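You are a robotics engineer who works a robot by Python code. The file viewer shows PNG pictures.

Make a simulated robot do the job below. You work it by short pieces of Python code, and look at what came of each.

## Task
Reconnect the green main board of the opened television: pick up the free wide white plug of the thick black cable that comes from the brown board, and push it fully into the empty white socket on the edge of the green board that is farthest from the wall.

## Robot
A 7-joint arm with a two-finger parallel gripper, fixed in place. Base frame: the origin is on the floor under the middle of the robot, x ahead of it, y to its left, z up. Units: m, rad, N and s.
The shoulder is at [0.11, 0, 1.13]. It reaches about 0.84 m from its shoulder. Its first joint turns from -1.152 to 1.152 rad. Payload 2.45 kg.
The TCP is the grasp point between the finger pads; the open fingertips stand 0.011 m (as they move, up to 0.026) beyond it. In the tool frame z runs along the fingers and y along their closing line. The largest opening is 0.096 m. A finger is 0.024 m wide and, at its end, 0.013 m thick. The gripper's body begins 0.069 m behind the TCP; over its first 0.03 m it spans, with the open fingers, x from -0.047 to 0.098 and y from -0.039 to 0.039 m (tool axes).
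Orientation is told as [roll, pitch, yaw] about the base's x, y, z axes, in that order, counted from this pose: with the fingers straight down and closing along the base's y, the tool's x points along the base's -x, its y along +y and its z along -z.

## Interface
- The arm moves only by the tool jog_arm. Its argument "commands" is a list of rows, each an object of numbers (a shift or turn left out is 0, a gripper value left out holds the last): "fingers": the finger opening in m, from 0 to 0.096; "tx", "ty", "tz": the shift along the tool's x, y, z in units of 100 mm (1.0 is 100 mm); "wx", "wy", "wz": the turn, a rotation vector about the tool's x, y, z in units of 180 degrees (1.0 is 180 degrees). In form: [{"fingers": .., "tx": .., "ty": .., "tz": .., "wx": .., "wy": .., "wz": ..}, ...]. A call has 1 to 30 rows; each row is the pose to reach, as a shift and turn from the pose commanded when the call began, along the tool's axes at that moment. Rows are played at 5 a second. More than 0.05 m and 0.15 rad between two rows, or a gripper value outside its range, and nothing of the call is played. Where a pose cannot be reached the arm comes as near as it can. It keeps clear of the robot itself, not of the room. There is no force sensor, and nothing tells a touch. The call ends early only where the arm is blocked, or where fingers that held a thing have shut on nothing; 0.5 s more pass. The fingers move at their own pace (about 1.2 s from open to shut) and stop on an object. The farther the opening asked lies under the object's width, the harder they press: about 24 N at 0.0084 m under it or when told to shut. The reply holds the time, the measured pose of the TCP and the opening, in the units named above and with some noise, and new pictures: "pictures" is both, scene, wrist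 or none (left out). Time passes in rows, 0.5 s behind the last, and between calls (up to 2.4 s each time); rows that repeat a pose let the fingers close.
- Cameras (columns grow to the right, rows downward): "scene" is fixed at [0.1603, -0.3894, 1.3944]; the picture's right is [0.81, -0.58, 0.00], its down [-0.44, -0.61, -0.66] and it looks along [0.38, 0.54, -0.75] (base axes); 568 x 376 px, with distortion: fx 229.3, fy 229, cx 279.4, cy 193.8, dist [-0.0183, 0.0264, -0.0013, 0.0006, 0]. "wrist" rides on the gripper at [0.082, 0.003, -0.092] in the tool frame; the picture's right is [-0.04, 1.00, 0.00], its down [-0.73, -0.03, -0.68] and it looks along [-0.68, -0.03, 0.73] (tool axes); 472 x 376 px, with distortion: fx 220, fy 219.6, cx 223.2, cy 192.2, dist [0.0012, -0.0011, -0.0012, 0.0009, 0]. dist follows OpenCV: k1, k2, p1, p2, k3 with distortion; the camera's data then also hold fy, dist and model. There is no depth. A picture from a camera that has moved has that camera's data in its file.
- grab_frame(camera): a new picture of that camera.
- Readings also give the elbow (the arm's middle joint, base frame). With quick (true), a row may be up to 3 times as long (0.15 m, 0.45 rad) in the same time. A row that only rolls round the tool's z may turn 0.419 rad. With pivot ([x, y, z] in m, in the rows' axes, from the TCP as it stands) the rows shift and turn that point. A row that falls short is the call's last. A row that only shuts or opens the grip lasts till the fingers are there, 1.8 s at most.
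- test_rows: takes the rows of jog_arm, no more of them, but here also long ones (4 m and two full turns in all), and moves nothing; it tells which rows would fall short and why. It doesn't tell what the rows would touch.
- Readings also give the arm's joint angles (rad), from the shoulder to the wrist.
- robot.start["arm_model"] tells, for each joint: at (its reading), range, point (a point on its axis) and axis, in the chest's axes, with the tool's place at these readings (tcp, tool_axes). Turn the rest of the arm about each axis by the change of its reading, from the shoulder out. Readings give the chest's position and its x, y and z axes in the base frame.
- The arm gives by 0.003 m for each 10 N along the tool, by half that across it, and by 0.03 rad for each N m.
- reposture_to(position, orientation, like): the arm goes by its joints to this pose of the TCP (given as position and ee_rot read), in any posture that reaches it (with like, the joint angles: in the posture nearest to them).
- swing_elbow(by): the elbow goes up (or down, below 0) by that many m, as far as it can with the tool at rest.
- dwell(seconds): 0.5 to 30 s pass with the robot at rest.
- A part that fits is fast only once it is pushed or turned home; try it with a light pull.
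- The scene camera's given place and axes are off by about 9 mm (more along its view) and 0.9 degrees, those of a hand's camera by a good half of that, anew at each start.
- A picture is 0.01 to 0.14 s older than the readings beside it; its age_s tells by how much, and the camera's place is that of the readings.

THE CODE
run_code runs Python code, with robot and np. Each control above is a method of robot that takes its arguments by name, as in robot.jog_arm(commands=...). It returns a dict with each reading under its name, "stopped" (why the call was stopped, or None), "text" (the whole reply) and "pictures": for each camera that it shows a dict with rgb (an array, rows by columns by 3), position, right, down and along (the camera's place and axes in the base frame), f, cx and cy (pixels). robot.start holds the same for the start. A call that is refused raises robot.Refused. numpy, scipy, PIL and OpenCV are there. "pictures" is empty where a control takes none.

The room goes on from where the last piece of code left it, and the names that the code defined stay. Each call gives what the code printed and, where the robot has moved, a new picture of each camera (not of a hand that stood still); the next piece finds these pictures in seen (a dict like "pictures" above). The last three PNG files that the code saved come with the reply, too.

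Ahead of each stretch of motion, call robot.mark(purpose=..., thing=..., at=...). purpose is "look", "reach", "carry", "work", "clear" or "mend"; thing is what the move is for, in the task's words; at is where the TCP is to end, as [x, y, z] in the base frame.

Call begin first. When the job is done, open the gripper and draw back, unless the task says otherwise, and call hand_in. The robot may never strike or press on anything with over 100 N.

Request:
begin()

```text
The code runs in /workdir/runs/start0.
time: 0.0
position: [0.4844, 0.0874, 0.9721]
ee_rot: [0.0, -0.001, 0.0]
opening: 0.096
joint angles: [-0.271, 0.483, -0.052, 1.979, 0.038, 0.679, 0.195]
elbow: [0.2767, 0.0454, 1.4005]
chest position: [0.1101, 0.0006, 1.1301]
chest axes: [[1.0, -0.0002, 0.0], [0.0002, 1.0, 0.0], [0.0, 0.0, 1.0]]
at 0 s; pictures: scene, wrist
```

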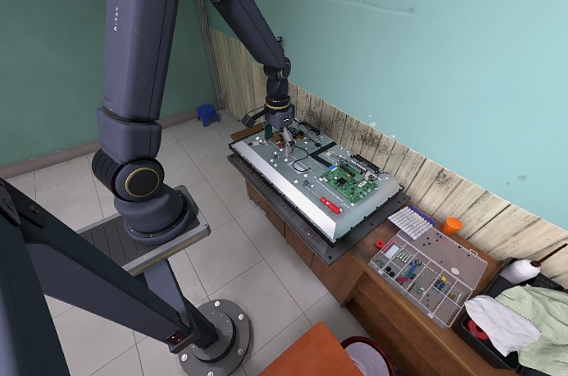

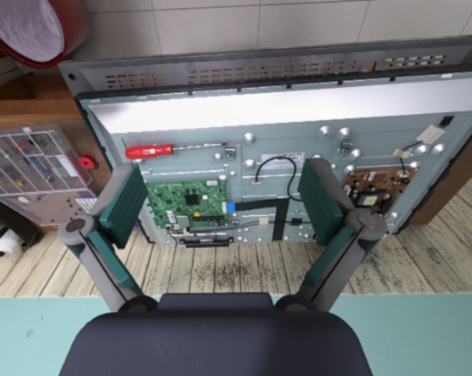

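```python
from PIL import Image
import cv2
print({k:v for k,v in robot.start.items() if k not in('pictures',)})
P=robot.start['pictures']
for k,p in P.items():
    print(k,{a:b for a,b in p.items() if a!='rgb'})
def crop(p,x0,y0,x1,y1,s,name):
    im=Image.fromarray(p['rgb']).crop((x0,y0,x1,y1)).resize(((x1-x0)*s,(y1-y0)*s),Image.BICUBIC)
    im.save(name)
crop(P['scene'],220,100,420,260,6,'s.png')
crop(P['wrist'],130,120,340,260,6,'w.png')
```

```text
{'stopped': None, 'text': 'time: 0.0\nposition: [0.4844, 0.0874, 0.9721]\nee_rot: [0.0, -0.001, 0.0]\nopening: 0.096\njoint angles: [-0.271, 0.483, -0.052, 1.979, 0.038, 0.679, 0.195]\nelbow: [0.2767, 0.0454, 1.4005]\nchest position: [0.1101, 0.0006, 1.1301]\nchest axes: [[1.0, -0.0002, 0.0], [0.0002, 1.0, 0.0], [0.0, 0.0, 1.0]]', 'time': 0.0, 'position': [0.4844, 0.0874, 0.9721], 'ee_rot': [0.0, -0.001, 0.0], 'opening': 0.096, 'joint angles': [-0.271, 0.483, -0.052, 1.979, 0.038, 0.679, 0.195], 'elbow': [0.2767, 0.0454, 1.4005], 'chest position': [0.1101, 0.0006, 1.1301], 'chest axes': [[1.0, -0.0002, 0.0], [0.0002, 1.0, 0.0], [0.0, 0.0, 1.0]], 'arm_model': {'at': [-0.27088, 0.48363, -0.05166, 1.97938, 0.03822, 0.67928, 0.19565], 'range': [[-1.11701, 1.11701], [-1.46608, 2.05949], [-2.56563, 2.56563], [0.03491, 2.56563], [-2.86234, 2.86234], [-2.00713, 2.00713], [-3.00197, 3.00197]], 'point': [[0.0, 0.0, -0.116], [0.0, 0.0, 0.0], [0.0433, 0.012, 0.0856], [0.1685, 0.0453, 0.2725], [0.2482, 0.0621, 0.2159], [0.373, 0.0868, 0.0585], [0.373, 0.0868, -0.0065]], 'axis': [[0.0, 0.0, -1.0], [-0.2676, 0.9635, 0.0], [0.448, 0.1244, 0.8853], [-0.2231, 0.9745, -0.024], [0.6165, 0.122, -0.7778], [-0.1941, 0.981, 0.0], [0.0002, 0.0, -1.0]], 'slides': [False, False, False, False, False, False, False], 'tcp': [0.373, 0.0868, -0.1581], 'tool_axes':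 [[-1.0, 0.0003, -0.0002], [0.0003, 1.0, 0.0], [0.0002, 0.0, -1.0]]}}
scene {'position': array([ 0.1603, -0.3894,  1.3944]), 'right': array([ 0.8139, -0.581 ,  0.    ]), 'down': array([-0.4356, -0.6102, -0.6617]), 'along': array([ 0.3845,  0.5385, -0.7498]), 'f': 229.3, 'cx': 279.4, 'cy': 193.8, 'fy': 229.0, 'dist': array([-0.0183,  0.0264, -0.0013,  0.0006,  0.    ]), 'model': 'radial', 'age_s': 0.035}
wrist {'position': array([0.4014, 0.0904, 1.0644]), 'right': array([0.0415, 0.9992, 0.0015]), 'down': array([ 0.7331, -0.0316,  0.6793]), 'along': array([ 0.6788, -0.0271, -0.7338]), 'f': 220.0, 'cx': 223.2, 'cy': 192.2, 'fy': 219.6, 'dist': array([ 0.0012, -0.0011, -0.0012,  0.0009,  0.    ]), 'model': 'radial', 'age_s': 0.013}
at 0 s; pictures: s.png, w.png
```

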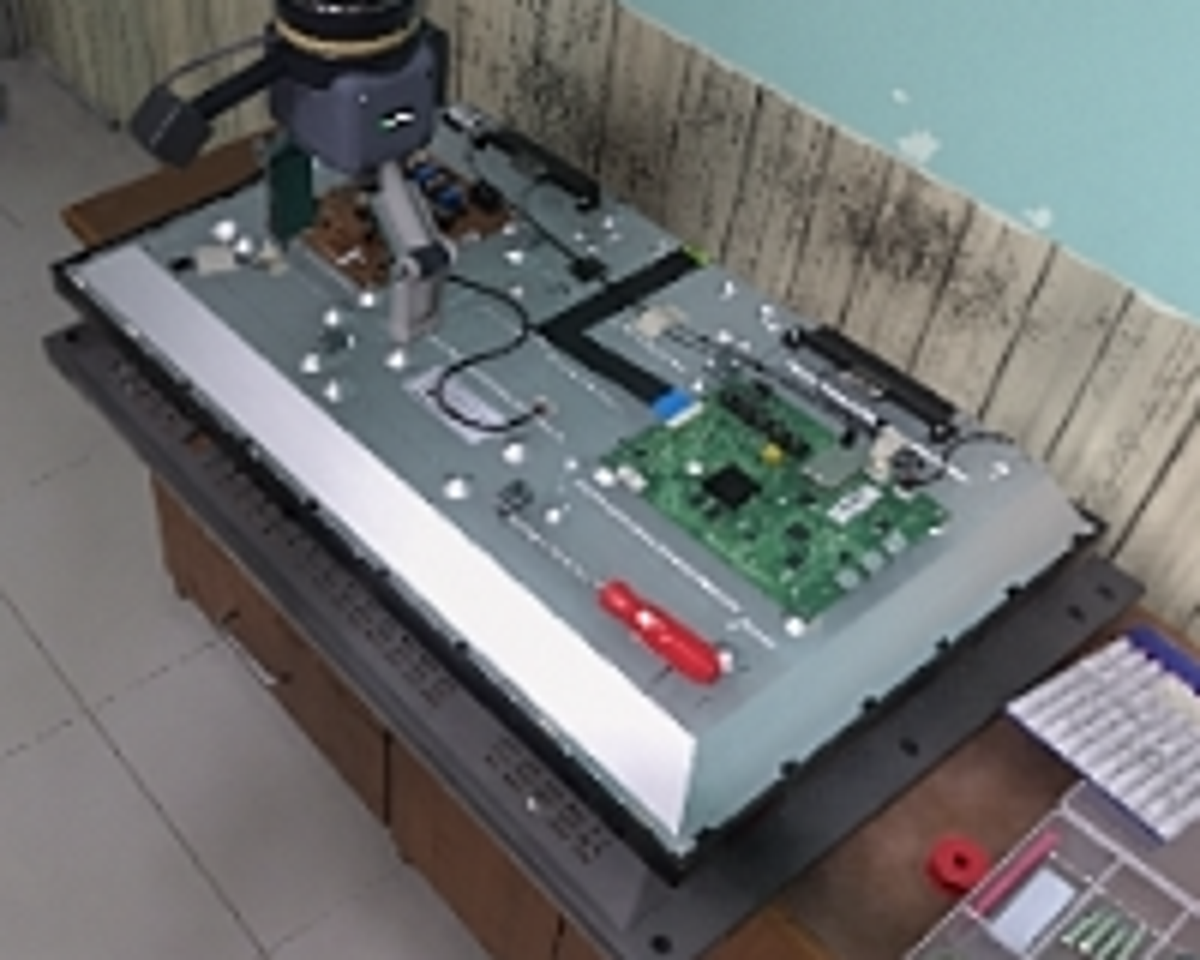

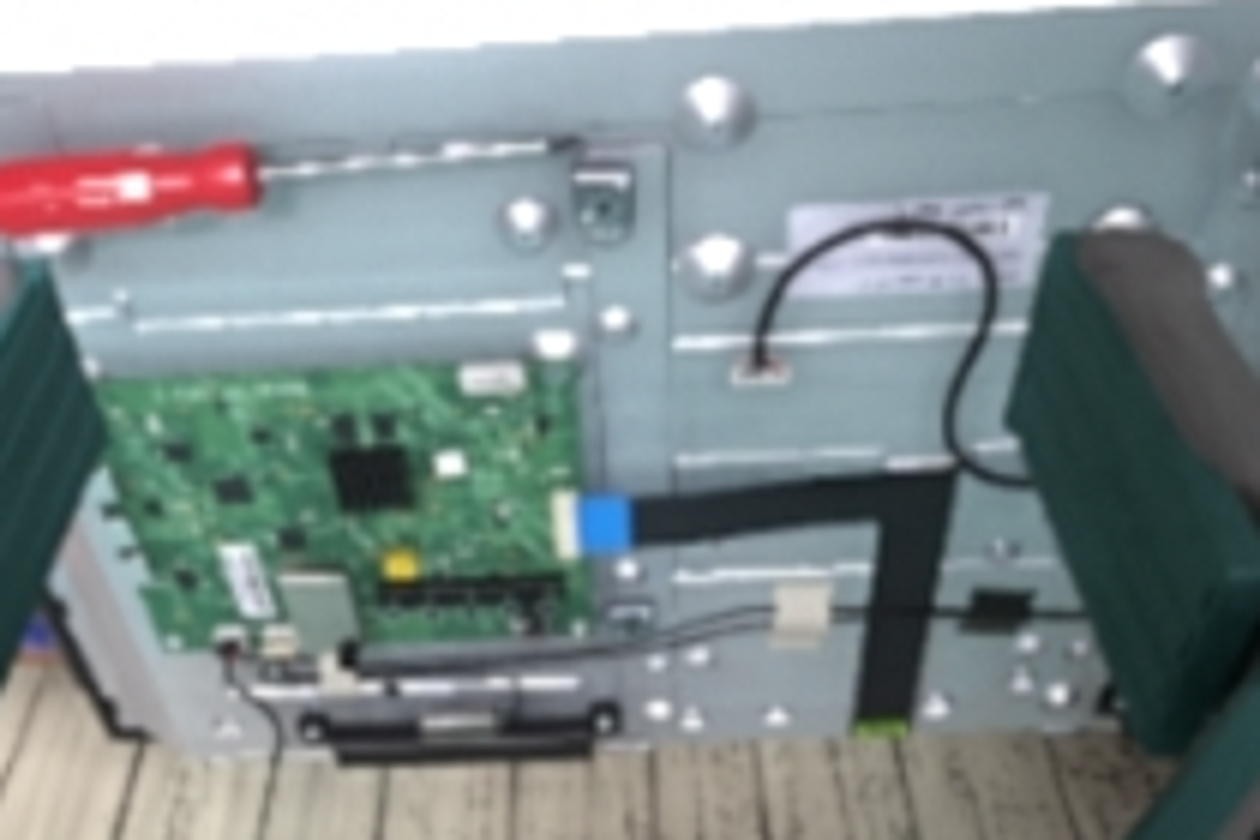

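```python
from scipy.spatial.transform import Rotation as Rot
def Kof(p): return np.array([[p['f'],0,p['cx']],[0,p['fy'],p['cy']],[0,0,1.]])
def Rof(p):
    R=np.stack([p['right'],p['down'],p['along']],1)
    u,s,vt=np.linalg.svd(R); return u@vt
def ray(p,u,v):
    n=cv2.undistortPoints(np.array([[[u,v]]],float),Kof(p),np.array(p['dist'],float))[0,0]
    d=Rof(p)@np.array([n[0],n[1],1]); return np.array(p['position']),d/np.linalg.norm(d)
def proj(p,X):
    X=np.atleast_2d(np.array(X,float)); Xc=(X-p['position'])@Rof(p)
    return cv2.projectPoints(Xc,np.zeros(3),np.zeros(3),Kof(p),np.array(p['dist'],float))[0][:,0]
def tri(*obs):
    A=np.zeros((3,3));b=np.zeros(3);rs=[]
    for p,u,v in obs:
        o,d=ray(p,u,v);M=np.eye(3)-np.outer(d,d);A+=M;b+=M@o;rs.append((o,M))
    X=np.linalg.solve(A,b);return X,[np.linalg.norm(M@(X-o)) for o,M in rs]
def onz(p,u,v,z):
    o,d=ray(p,u,v);return o+d*(z-o[2])/d[2]
def stack(cam,n=8):
    fs=[robot.grab_frame(camera=cam) for i in range(n)]
    ps=[f['pictures'][cam] for f in fs]
    p=dict(ps[0]);p['rgb']=np.clip(np.mean([q['rgb'].astype(float) for q in ps],0)+.5,0,255).astype(np.uint8)
    for k in('position','right','down','along'):p[k]=np.mean([q[k] for q in ps],0)
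    p['fs']=[{k:v for k,v in f.items() if k not in('pictures','text')} for f in fs]
    return p
np.set_printoptions(precision=4,suppress=True)
S0=stack('scene');W0=stack('wrist')
print(W0['fs'])
def s_(x,y):return (S0,220+(x+.5)/6-.5,100+(y+.5)/6-.5)
def w_(x,y):return (W0,130+(x+.5)/6-.5,120+(y+.5)/6-.5)
for n,a,b in [('plug',(541,407),(760,373)),('sock',(629,477),(492,378)),('yellow',(771,453),(400,564)),('blue',(672,404),(605,523)),('chip',(730,486),(370,478)),('white',(694,468),(450,463)),('tape',(658,321),(802,612)),('bump',(514,452),(717,262)),('bump2',(457,488),(714,105)),('green',(696,256),(880,728))]:
    print(n,*tri(s_(*a),w_(*b)))
crop(S0,280,140,350,200,16,'s.png')
crop(W0,195,150,305,210,12,'w.png')
```

```text
[{'stopped': None, 'taken': ''}, {'stopped': None, 'taken': ''}, {'stopped': None, 'taken': ''}, {'stopped': None, 'taken': ''}, {'stopped': None, 'taken': ''}, {'stopped': None, 'taken': ''}, {'stopped': None, 'taken': ''}, {'stopped': None, 'taken': ''}]
plug [0.7062 0.1484 0.7109] [np.float64(0.0035413627273448677), np.float64(0.0035413627273450502)]
sock [0.7041 0.0542 0.714 ] [np.float64(0.005283530019007134), np.float64(0.005283530019007313)]
yellow [0.7988 0.0107 0.7165] [np.float64(0.006218894130120852), np.float64(0.006218894130120842)]
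blue [0.7841 0.093  0.7107] [np.float64(0.005824744445022779), np.float64(0.00582474444502301)]
chip [0.7516 0.005  0.7157] [np.float64(0.006657523401400424), np.float64(0.006657523401400263)]
white [0.7484 0.0352 0.7114] [np.float64(0.00611549950947048), np.float64(0.006115499509470459)]
tape [0.8546 0.1779 0.7001] [np.float64(0.005455681453789517), np.float64(0.005455681453789561)]
bump [0.6675 0.1325 0.6987] [np.float64(0.00426591798871054), np.float64(0.004265917988710629)]
bump2 [0.6102 0.1288 0.6981] [np.float64(0.005501883901195453), np.float64(0.005501883901195376)]
green [0.9422 0.2225 0.6998] [np.float64(0.004714005538658718), np.float64(0.004714005538658851)]
at 0 s; pictures: s.png, w.png
```

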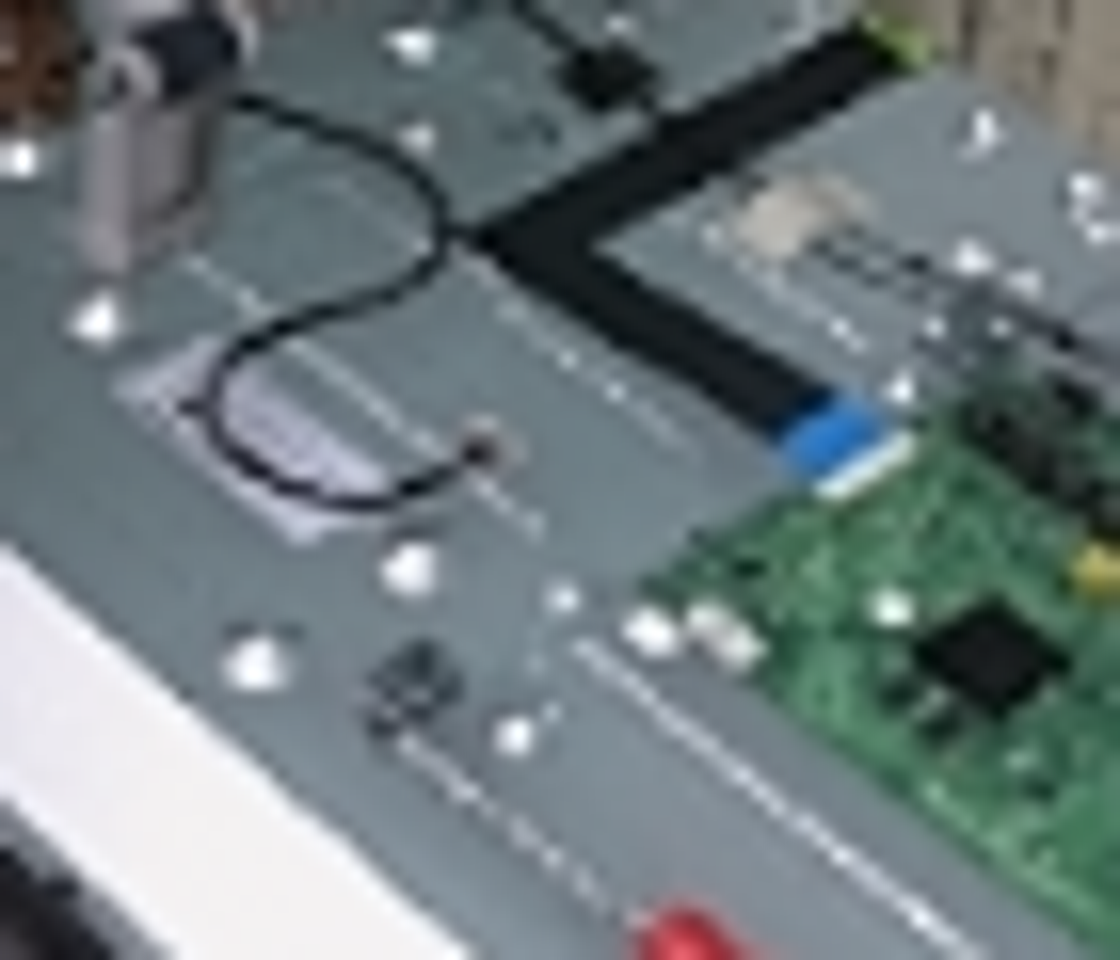

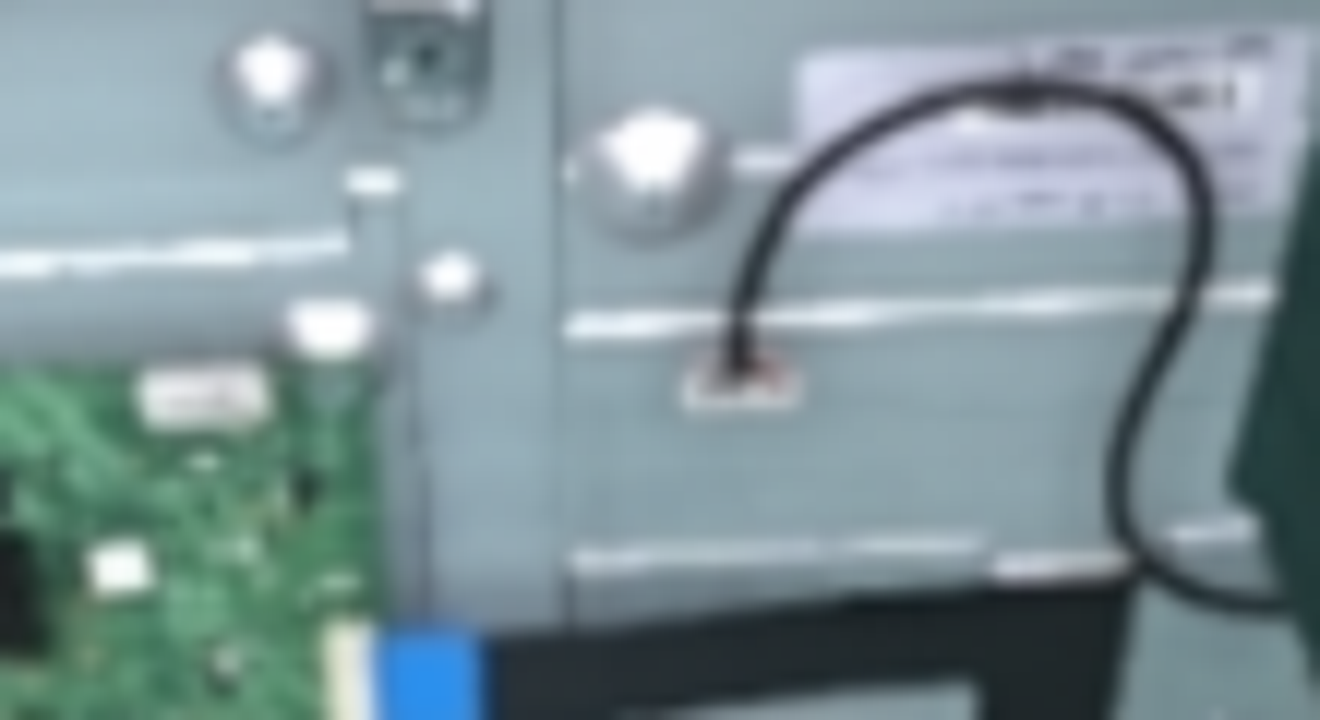

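```python
R0=np.diag([-1.,1,-1])
def Rrpy(r): return Rot.from_euler('xyz',r).as_matrix()@R0
def Rt(tilt,yaw=0,roll=0): # tilt>0: fingers point forward(+x)
    return Rot.from_euler('xyz',[np.radians(roll),-np.radians(tilt),np.radians(yaw)]).as_matrix()@R0
cmd={'p':np.array([0.4844,0.0874,0.9721]),'R':R0.copy()}
def row(p,R,f=None):
    t=cmd['R'].T@(np.array(p)-cmd['p'])/0.1
    w=Rot.from_matrix(cmd['R'].T@R).as_rotvec()/np.pi
    d=dict(tx=float(t[0]),ty=float(t[1]),tz=float(t[2]),wx=float(w[0]),wy=float(w[1]),wz=float(w[2]))
    if f is not None:d['fingers']=float(f)
    return d
for t in (0,5,8,10,12,15,20):
    for p in ([0.706,0.148,0.712],[0.704,0.054,0.72]):
        r=robot.test_rows(commands=[row(p,Rt(t))]);print(t,p,r['text'])
```

```text
0 [0.706, 0.148, 0.712] would fall short: row 1 (row 1: the arm is stretched; short by 0.026 m and 0.0 rad; no clear posture reaches the last pose from here; it does with the tool turned by [0.367, -0.367, 0.0] rad about the base axes)
0 [0.704, 0.054, 0.72] would fall short: row 1 (row 1: the arm is stretched; short by 0.005 m and 0.0 rad; no clear posture reaches the last pose from here; it does with the tool turned by [0.0, -0.262, 0.0] rad about the base axes)
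5 [0.706, 0.148, 0.712] would fall short: row 1 (row 1: the arm is stretched; short by 0.007 m and 0.0 rad; no clear posture reaches the last pose from here; it does with the tool turned by [0.367, -0.367, 0.035] rad about the base axes)
5 [0.704, 0.054, 0.72] every row is in reach
8 [0.706, 0.148, 0.712] every row is in reach
8 [0.704, 0.054, 0.72] every row is in reach
10 [0.706, 0.148, 0.712] every row is in reach
10 [0.704, 0.054, 0.72] every row is in reach
12 [0.706, 0.148, 0.712] every row is in reach
12 [0.704, 0.054, 0.72] every row is in reach
15 [0.706, 0.148, 0.712] every row is in reach
15 [0.704, 0.054, 0.72] every row is in reach
20 [0.706, 0.148, 0.712] every row is in reach
20 [0.704, 0.054, 0.72] every row is in reach
at 0 s; pictures: scene, wrist
```

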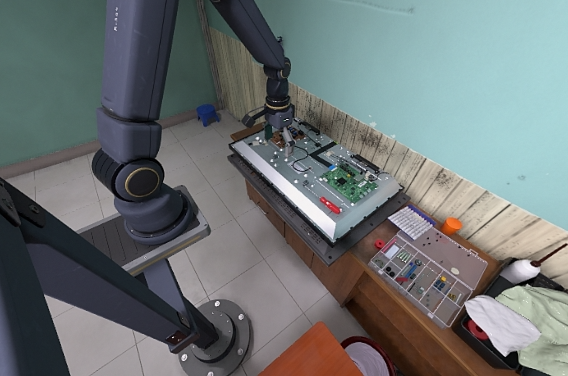

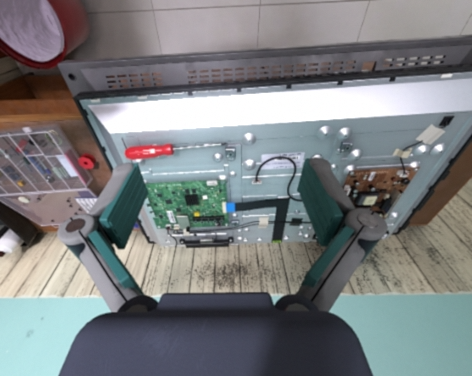

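```python
from scipy.spatial.transform import Slerp
log=[]
def path(p,R,n,f=None,f0=None,p0=None,Ra=None,ease=True):
    p0=cmd['p'] if p0 is None else np.array(p0);Ra=cmd['R'] if Ra is None else Ra
    sl=Slerp([0,1],Rot.from_matrix([Ra,R]));out=[]
    for i in range(1,n+1):
        s=i/n
        if ease:s=0.5-0.5*np.cos(np.pi*s)
        ff=None if f is None else (f if f0 is None else f0+(f-f0)*s)
        out.append((p0+(np.array(p)-p0)*s,sl(min(s,1)).as_matrix(),ff))
    return out
def play(poses,pictures='none'):
    rows=[row(*q) for q in poses]
    kw={} if pictures=='none' else dict(pictures=pictures)
    r=robot.jog_arm(commands=rows,**kw)
    cmd['p']=np.array(poses[-1][0]);cmd['R']=poses[-1][1]
    log.append((cmd['p'].copy(),cmd['R'].copy(),r))
    print('cmd',cmd['p'],Rot.from_matrix(cmd['R']@R0).as_euler('xyz'));print(r['stopped'],r['text'].split('elbow')[0])
    return r
robot.mark(purpose='reach',thing='free wide white plug',at=[0.706,0.148,0.712])
r=play(path([0.68,0.132,0.80],Rt(12),12))
S1=stack('scene');W1=stack('wrist')
print({a:b for a,b in W1.items() if a not in('rgb','fs')})
print(proj(W1,[[0.7062,0.1484,0.7109],[0.7041,0.0542,0.714]]))
crop(W1,110,60,330,190,6,'w.png')
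```

```text
cmd [0.68  0.132 0.8  ] [ 0.     -0.2094  0.    ]
None time: 2.8
position: [0.6807, 0.1301, 0.7991]
ee_rot: [-0.002, -0.211, -0.001]
opening: 0.096
joint angles: [-0.286, 1.25, -0.079, 1.126, 0.03, 0.565, 0.246]

{'position': array([0.5807, 0.135 , 0.8724]), 'right': array([0.0401, 0.9992, 0.0064]), 'down': array([ 0.5774, -0.0283,  0.816 ]), 'along': array([ 0.8155, -0.029 , -0.578 ]), 'f': 220.0, 'cx': 223.2, 'cy': 192.2, 'fy': 219.6, 'dist': array([ 0.0012, -0.0011, -0.0012,  0.0009,  0.    ]), 'model': 'radial', 'age_s': 0.014}
[[242.8263 124.9771]
 [136.3788 129.2309]]
at 3 s; pictures: scene, wrist, w.png
```

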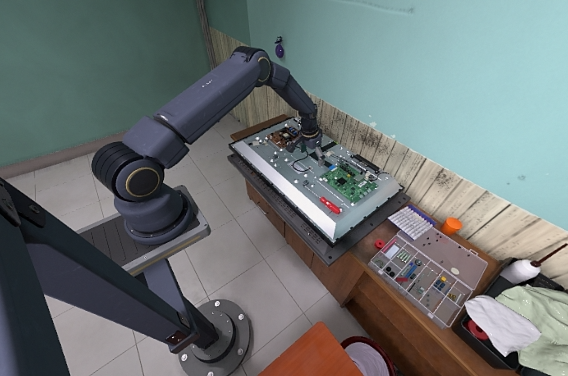

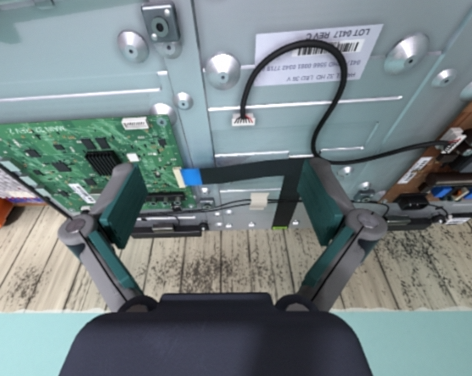

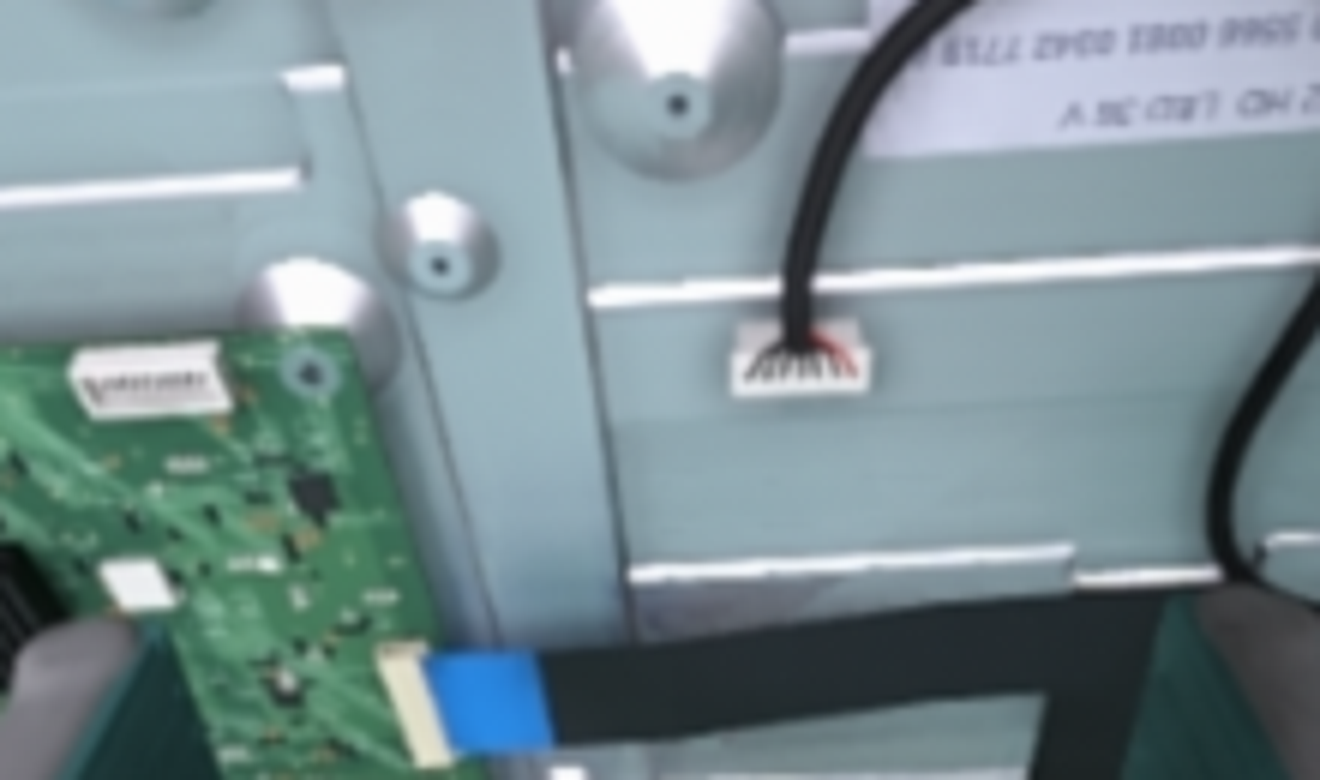

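```python
W1=stack('wrist',20)
def crop2(p,x0,y0,x1,y1,s,name,lo=0,hi=255,sharp=0,pts=None,g=1):
    a=p['rgb'].astype(np.float32)
    if sharp:a=a+sharp*(a-cv2.GaussianBlur(a,(0,0),1.2))
    a=np.clip((a-lo)/(hi-lo),0,1)**g*255
    a=cv2.resize(a[y0:y1,x0:x1],None,fx=s,fy=s,interpolation=cv2.INTER_CUBIC)
    a=np.ascontiguousarray(np.clip(a,0,255).astype(np.uint8))
    st=5 if s>=12 else 10
    for x in range(x0,x1):
        if x%st==0:
            X=int((x-x0+.5)*s);cv2.line(a,(X,0),(X,8),(255,255,0),1);cv2.putText(a,str(x),(X-12,20),0,.4,(255,255,0))
    for y in range(y0,y1):
        if y%st==0:
            Y=int((y-y0+.5)*s);cv2.line(a,(0,Y),(8,Y),(255,255,0),1);cv2.putText(a,str(y),(10,Y+4),0,.4,(255,255,0))
    if pts is not None:
        for L,c in pts:
            L=((np.array(L)-[x0,y0]+.5)*s).round().astype(np.int32)
            if len(L)==1:cv2.circle(a,tuple(map(int,L[0])),3,c,-1)
            else:cv2.polylines(a,[L],False,c,1,cv2.LINE_AA)
    Image.fromarray(a).save(name)
crop2(W1,222,98,266,134,26,'a.png',sharp=1)
crop2(W1,112,106,168,140,22,'b.png',sharp=1,g=1.6)
crop2(S1,295,155,340,192,24,'c.png',sharp=.7)
```

```text
at 3 s; pictures: a.png, b.png, c.png
```

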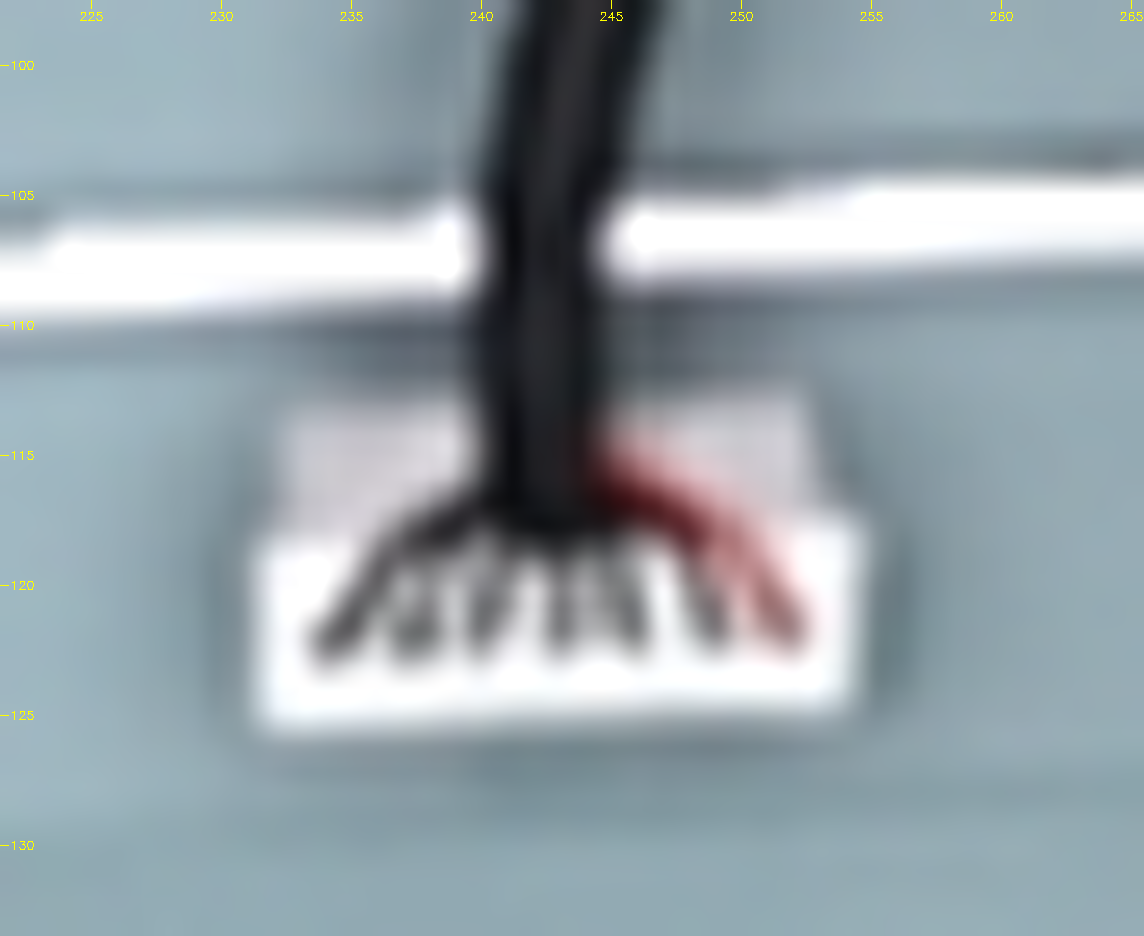

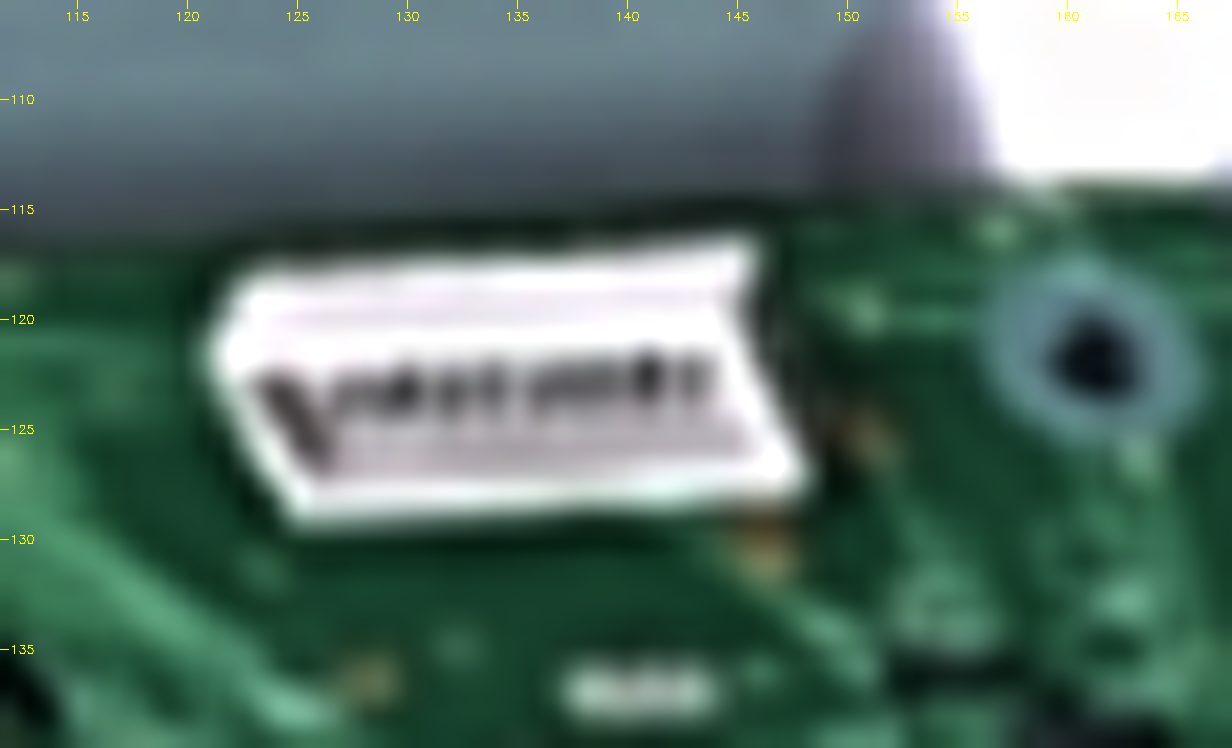

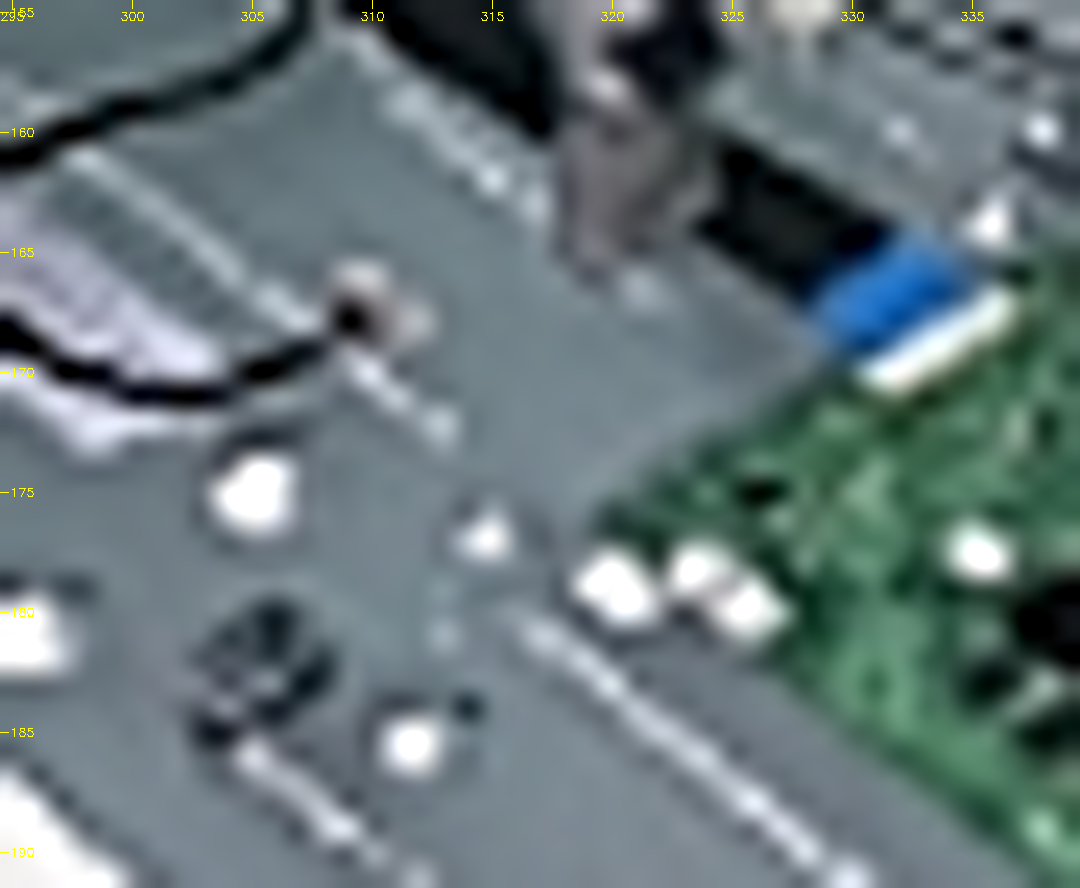

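```python
ps=[robot.grab_frame(camera='wrist')['pictures']['wrist'] for i in range(10)]
print(np.array([q['position'] for q in ps]),np.array([q['along'] for q in ps]))
print(np.std([q['rgb'].astype(float) for q in ps],0).mean())
print(W0['position'],W1['position'])
# warp W0 into W1 by plane z
def Hplane(pa,pb,z):
    g=np.array([[x,y,z] for x in(0.62,0.7,0.8) for y in(0.0,0.1,0.25)])
    return cv2.findHomography(proj(pa,g),proj(pb,g))[0]
H=Hplane(W0,W1,0.703)
w=cv2.warpPerspective(W0['rgb'],H,(472,376),flags=cv2.INTER_CUBIC)
Image.fromarray(np.vstack([w[:240],W1['rgb'][:240]])).resize((1180,1200),Image.BICUBIC).save('a.png')
crop2(W1,50,145,160,265,9,'b.png',hi=170,sharp=.7)
crop2(W1,285,145,395,265,9,'c.png',hi=170,sharp=.7)
```

```text
[[0.5807 0.135  0.8724]
 [0.5807 0.135  0.8724]
 [0.5807 0.135  0.8724]
 [0.5807 0.135  0.8724]
 [0.5807 0.135  0.8724]
 [0.5807 0.135  0.8724]
 [0.5807 0.135  0.8724]
 [0.5807 0.135  0.8724]
 [0.5807 0.135  0.8724]
 [0.5807 0.135  0.8724]] [[ 0.8155 -0.029  -0.578 ]
 [ 0.8155 -0.029  -0.578 ]
 [ 0.8155 -0.029  -0.578 ]
 [ 0.8155 -0.029  -0.578 ]
 [ 0.8155 -0.029  -0.578 ]
 [ 0.8155 -0.029  -0.578 ]
 [ 0.8155 -0.029  -0.578 ]
 [ 0.8155 -0.029  -0.578 ]
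 [ 0.8155 -0.029  -0.578 ]
 [ 0.8155 -0.029  -0.578 ]]
3.566410149250981
[0.4014 0.0904 1.0644] [0.5807 0.135  0.8724]
at 3 s; pictures: a.png, b.png, c.png
```

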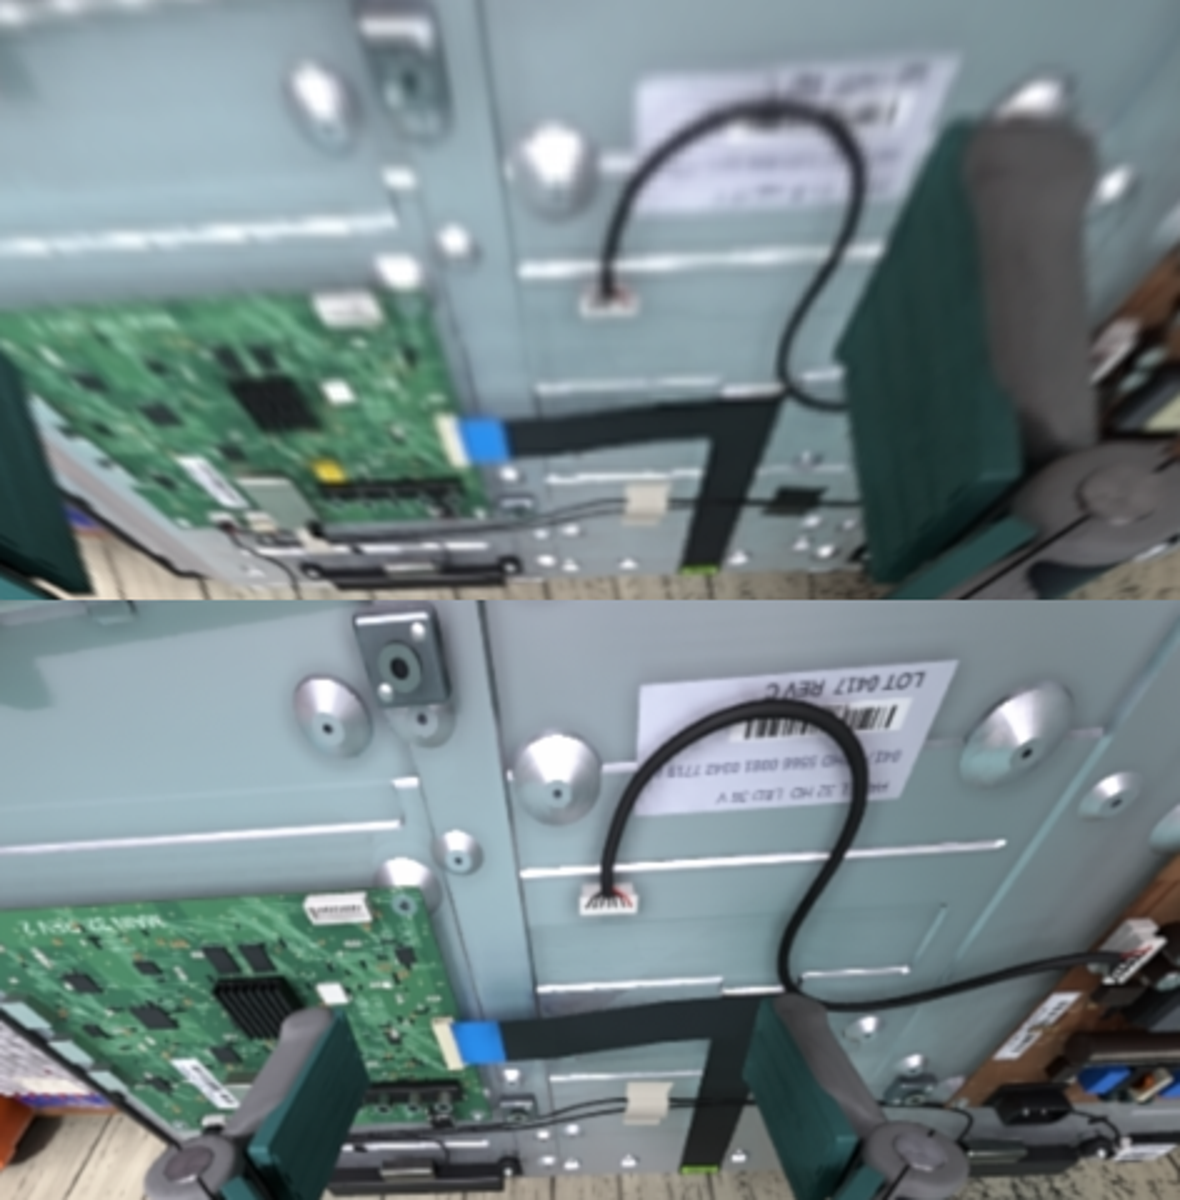

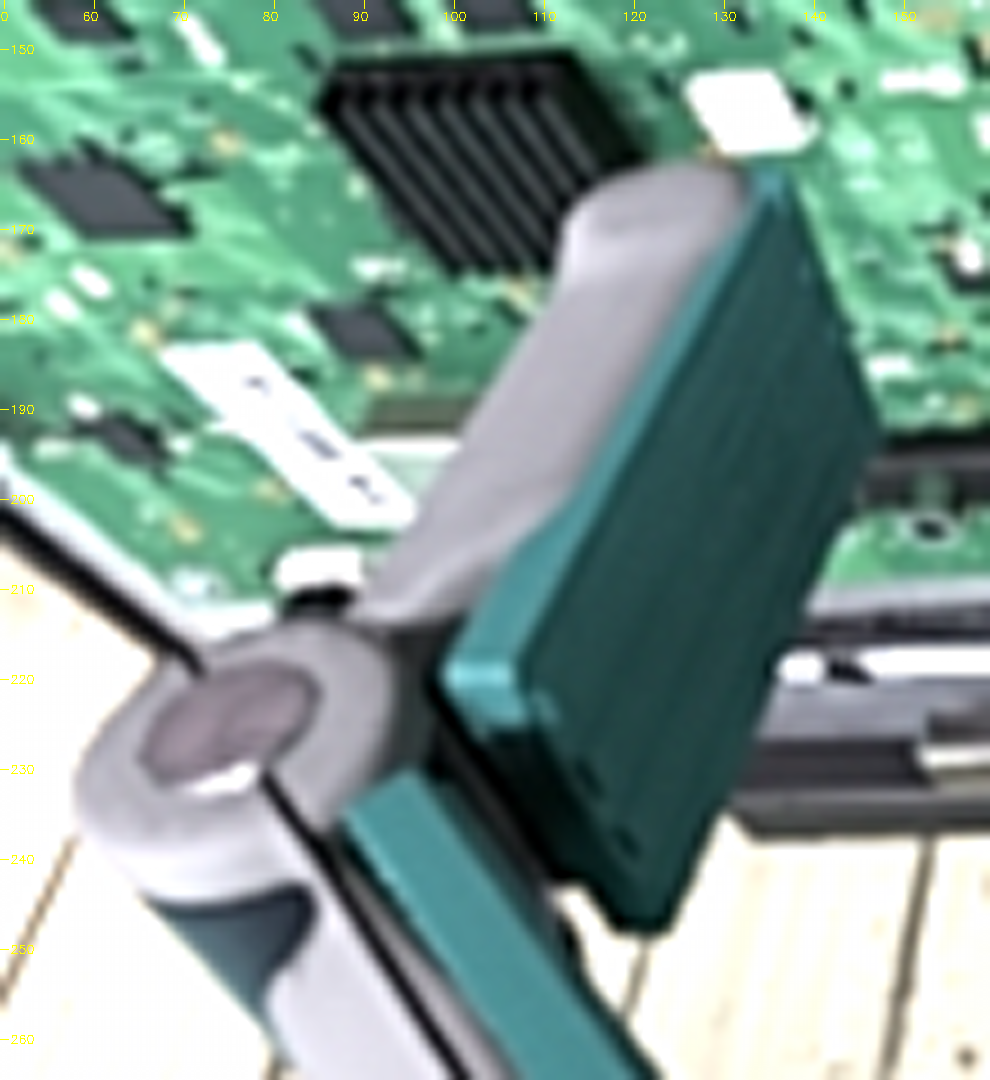

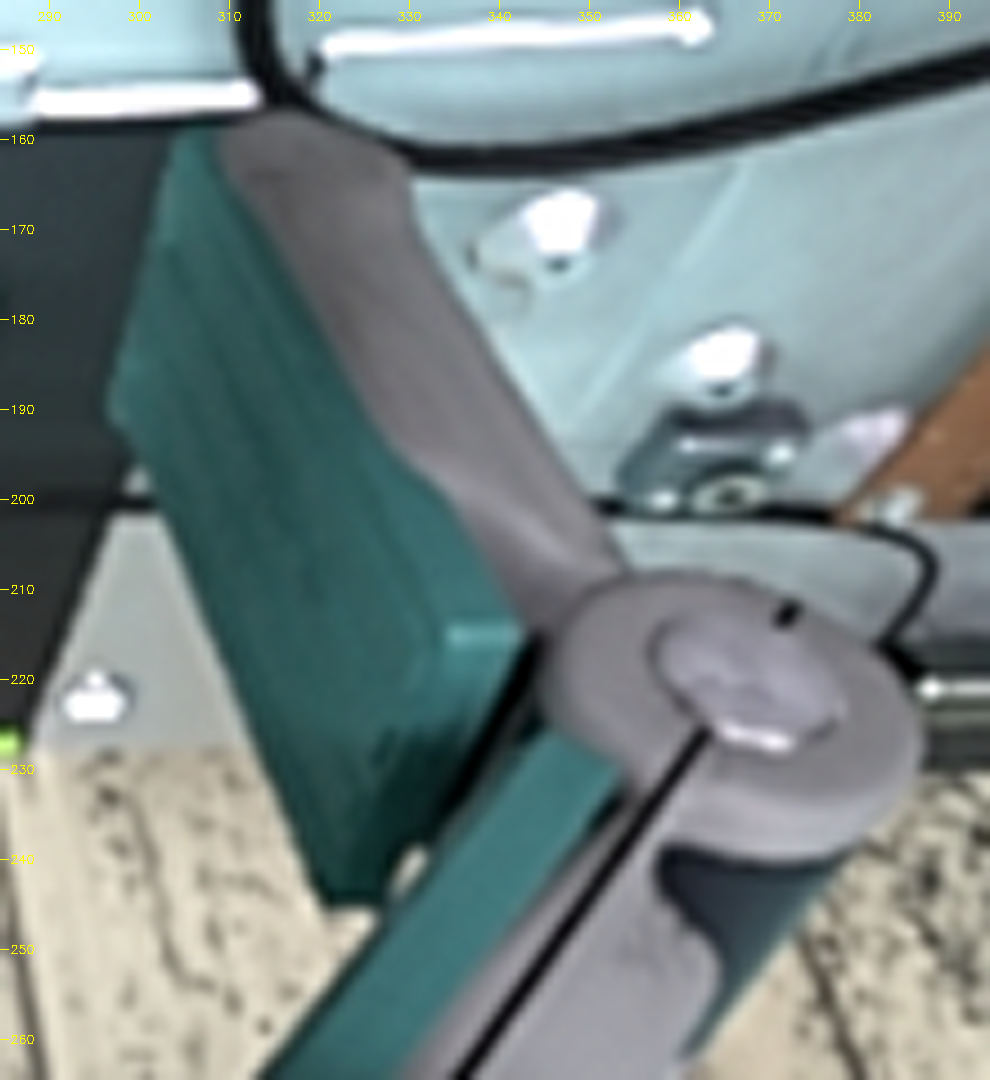

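```python
def handeye(p,r):
    R=Rrpy(r['ee_rot']);return R.T@(p['position']-np.array(r['position'])),R.T@Rof(p)
tc,Rc=handeye(W1,log[0][2]);print(tc,Rc);print(*handeye(W0,robot.start))
AM=robot.start['arm_model']
def fk(q):
    T=np.eye(4)
    for a,pt,q0,qq in zip(AM['axis'],AM['point'],AM['at'],q):
        a=np.array(a)/np.linalg.norm(a);R=Rot.from_rotvec(a*(qq-q0)).as_matrix()
        M=np.eye(4);M[:3,:3]=R;M[:3,3]=pt-R@pt;T=T@M
    return T[:3,:3]@AM['tcp']+T[:3,3]+[0.1101,0.0006,1.1301],T[:3,:3]@np.array(AM['tool_axes']).T
p,R=fk(log[0][2]['joint angles']);print(p,Rot.from_matrix(R@R0).as_euler('xyz'))
def mkcam(pos,R,base=W1):
    d={k:base[k] for k in('f','fy','cx','cy','dist','rgb')};d.update(position=np.array(pos),right=R[:,0],down=R[:,1],along=R[:,2]);return d
CT=mkcam(tc,Rc)
for a,b in [((137.3,164),(304.2,159)),((147.5,192.5),(296.3,190)),((107.5,219.5),(334,215)),((124,247),(320,244))]:
    o,d1=ray(CT,*a);o,d2=ray(CT,*b)
    s=np.linalg.lstsq(np.stack([-d1,d2],1),[0,0.096,0],rcond=None)[0]
    print(o+s[0]*d1,o+s[1]*d2)
# label corners
def w0(x,y):return (W0,195+(x+.5)/12-.5,150+(y+.5)/12-.5)
def w1(x,y):return (W1,(x+.5)/2.5-.5,(y-600+.5)/2.5-.5)
for a,b in [((800,58),(640,686)),((1312,28),(959,660)),((742,405),(608,909)),((205,398),(338,908)),((119,567),(332,993))]:
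    print(*tri(w0(*a),w1(*b)))
print(tri((W1,243,121.5),(S1,310.6,167.2)),tri((W1,134.5,124),(S1,324.7,178.8)))
```

```text
[ 0.0824  0.0046 -0.0926] [[-0.0395 -0.7355 -0.6764]
 [ 0.9992 -0.0291 -0.0267]
 [-0.     -0.6769  0.7361]]
[ 0.0829  0.003  -0.0924] [[-0.0416 -0.7338 -0.6781]
 [ 0.9991 -0.0315 -0.0271]
 [-0.0015 -0.6786  0.7345]]
[0.6803 0.1307 0.7991] [-0.0037 -0.2099 -0.0007]
[ 0.0101 -0.0482  0.0125] [0.0098 0.0478 0.0123]
[-0.0126 -0.0485  0.0126] [-0.0135  0.0475  0.0118]
[ 0.0118 -0.048  -0.0311] [ 0.0115  0.048  -0.0315]
[-0.0094 -0.0483 -0.0309] [-0.0097  0.0477 -0.0314]
[0.6409 0.1552 0.7005] [np.float64(0.0002582532218699786), np.float64(0.00025825322186995845)]
[0.6375 0.2359 0.7031] [np.float64(0.0004499526496105509), np.float64(0.0004499526496103393)]
[0.7001 0.1476 0.717 ] [np.float64(0.0004275031974744979), np.float64(0.0004275031974745481)]
[0.6991 0.0543 0.7119] [np.float64(0.00010378269989757947), np.float64(0.00010378269989765157)]
[0.743  0.0346 0.7086] [np.float64(0.0001662550140715362), np.float64(0.00016625501407164074)]
(array([0.7094, 0.1485, 0.7097]), [np.float64(0.004801784746833203), np.float64(0.004801784746833158)]) (array([0.7038, 0.0538, 0.7164]), [np.float64(0.005617431504953934), np.float64(0.005617431504953856)])
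at 3 s; pictures: none, as the robot has not moved
```

```python
from scipy.ndimage import map_coordinates,gaussian_filter
def lin(p):return (p['rgb'].astype(float)/255)**2.2
def edge(p,a,b,half=2.5,n=20,ch=None,img=None):
    g=p['rgb'].astype(float) if img is None else img
    if g.ndim==3:g=g.mean(2) if ch is None else g[:,:,ch]
    a=np.array(a,float);b=np.array(b,float);t=(b-a)/np.linalg.norm(b-a);nn=np.array([-t[1],t[0]])
    s=np.arange(-half,half+.01,.05);out=[]
    for k in np.linspace(0,1,n):
        c=a+(b-a)*k;Q=c+s[:,None]*nn
        v=map_coordinates(g,[Q[:,1],Q[:,0]],order=3);d=np.abs(np.gradient(v));i=d.argmax()
        w=np.clip(d-0.5*d[i],0,None)*(np.abs(s-s[i])<1.5)
        out.append(c+nn*(w@s/w.sum()))
    return np.array(out)
def yawof(p,E,z):
    X=np.array([onz(p,*e,z) for e in E]);k=np.polyfit(X[:,1],X[:,0],1)
    return -np.degrees(np.arctan(k[0])),X.mean(0),np.std(X[:,0]-np.polyval(k,X[:,1]))
print('plug',yawof(W1,edge(W1,(233.5,125.6),(252.5,124.9)),0.71))
print('sock',yawof(W1,edge(W1,(126.5,129.3),(143,128.4),half=1.2),0.714))
print('board',yawof(W1,edge(W1,(5,124),(118,117),ch=2,n=100),0.708))
print('rib',yawof(W1,edge(W1,(255,104.5),(330,100),half=1.5,n=100),0.70))
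for u,v in [(231.4,125.7),(254.2,124.9),(231.4,118.2),(254.7,117.3)]:print(onz(W1,u,v,0.71))
for u,v in [(124.7,129.4),(148.5,128),(120.6,120.8),(144.8,119.3)]:print(onz(W1,u,v,0.714))
```

```text
plug (np.float64(-1.9937976578042416), array([0.7066, 0.1486, 0.71  ]), np.float64(0.0008908018459731631))
sock (np.float64(1.1530127285937548), array([0.7037, 0.0529, 0.714 ]), np.float64(4.4068923181726335e-05))
board (np.float64(1.4693440397726154), array([ 0.6954, -0.0108,  0.708 ]), np.float64(0.0007037847577645684))
rib (np.float64(0.8817797804642349), array([0.6932, 0.1912, 0.7   ]), np.float64(0.00016176591486984616))
[0.7072 0.1383 0.71  ]
[0.7073 0.1586 0.71  ]
[0.6993 0.1384 0.71  ]
[0.6993 0.1584 0.71  ]
[0.7038 0.0438 0.714 ]
[0.7033 0.0653 0.714 ]
[0.6948 0.044  0.714 ]
[0.6942 0.065  0.714 ]
at 3 s; pictures: none, as the robot has not moved
```

```python
robot.mark(purpose='reach',thing='free wide white plug',at=[0.70,0.148,0.733])
r=play(path([0.699,0.1485,0.762],Rt(9),6,f=0.036,f0=0.096))
S2=stack('scene');W2=stack('wrist',20)
print({a:b for a,b in W2.items() if a not in('rgb','fs')})
crop2(W2,165,90,285,200,9,'a.png',sharp=.7)
crop2(W2,62,105,132,150,16,'b.png',sharp=.7,g=1.5)
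```

```text
cmd [0.699  0.1485 0.762 ] [ 0.     -0.1571  0.    ]
None time: 4.3
position: [0.6972, 0.1477, 0.7619]
ee_rot: [-0.002, -0.161, -0.001]
opening: 0.0354
joint angles: [-0.29, 1.447, -0.072, 0.812, 0.037, 0.731, 0.264]

{'position': array([0.6006, 0.151 , 0.8407]), 'right': array([0.0412, 0.9991, 0.0051]), 'down': array([ 0.6146, -0.0294,  0.7883]), 'along': array([ 0.7878, -0.0293, -0.6152]), 'f': 220.0, 'cx': 223.2, 'cy': 192.2, 'fy': 219.6, 'dist': array([ 0.0012, -0.0011, -0.0012,  0.0009,  0.    ]), 'model': 'radial', 'age_s': 0.025}
at 4 s; pictures: scene, wrist, a.png, b.png
```

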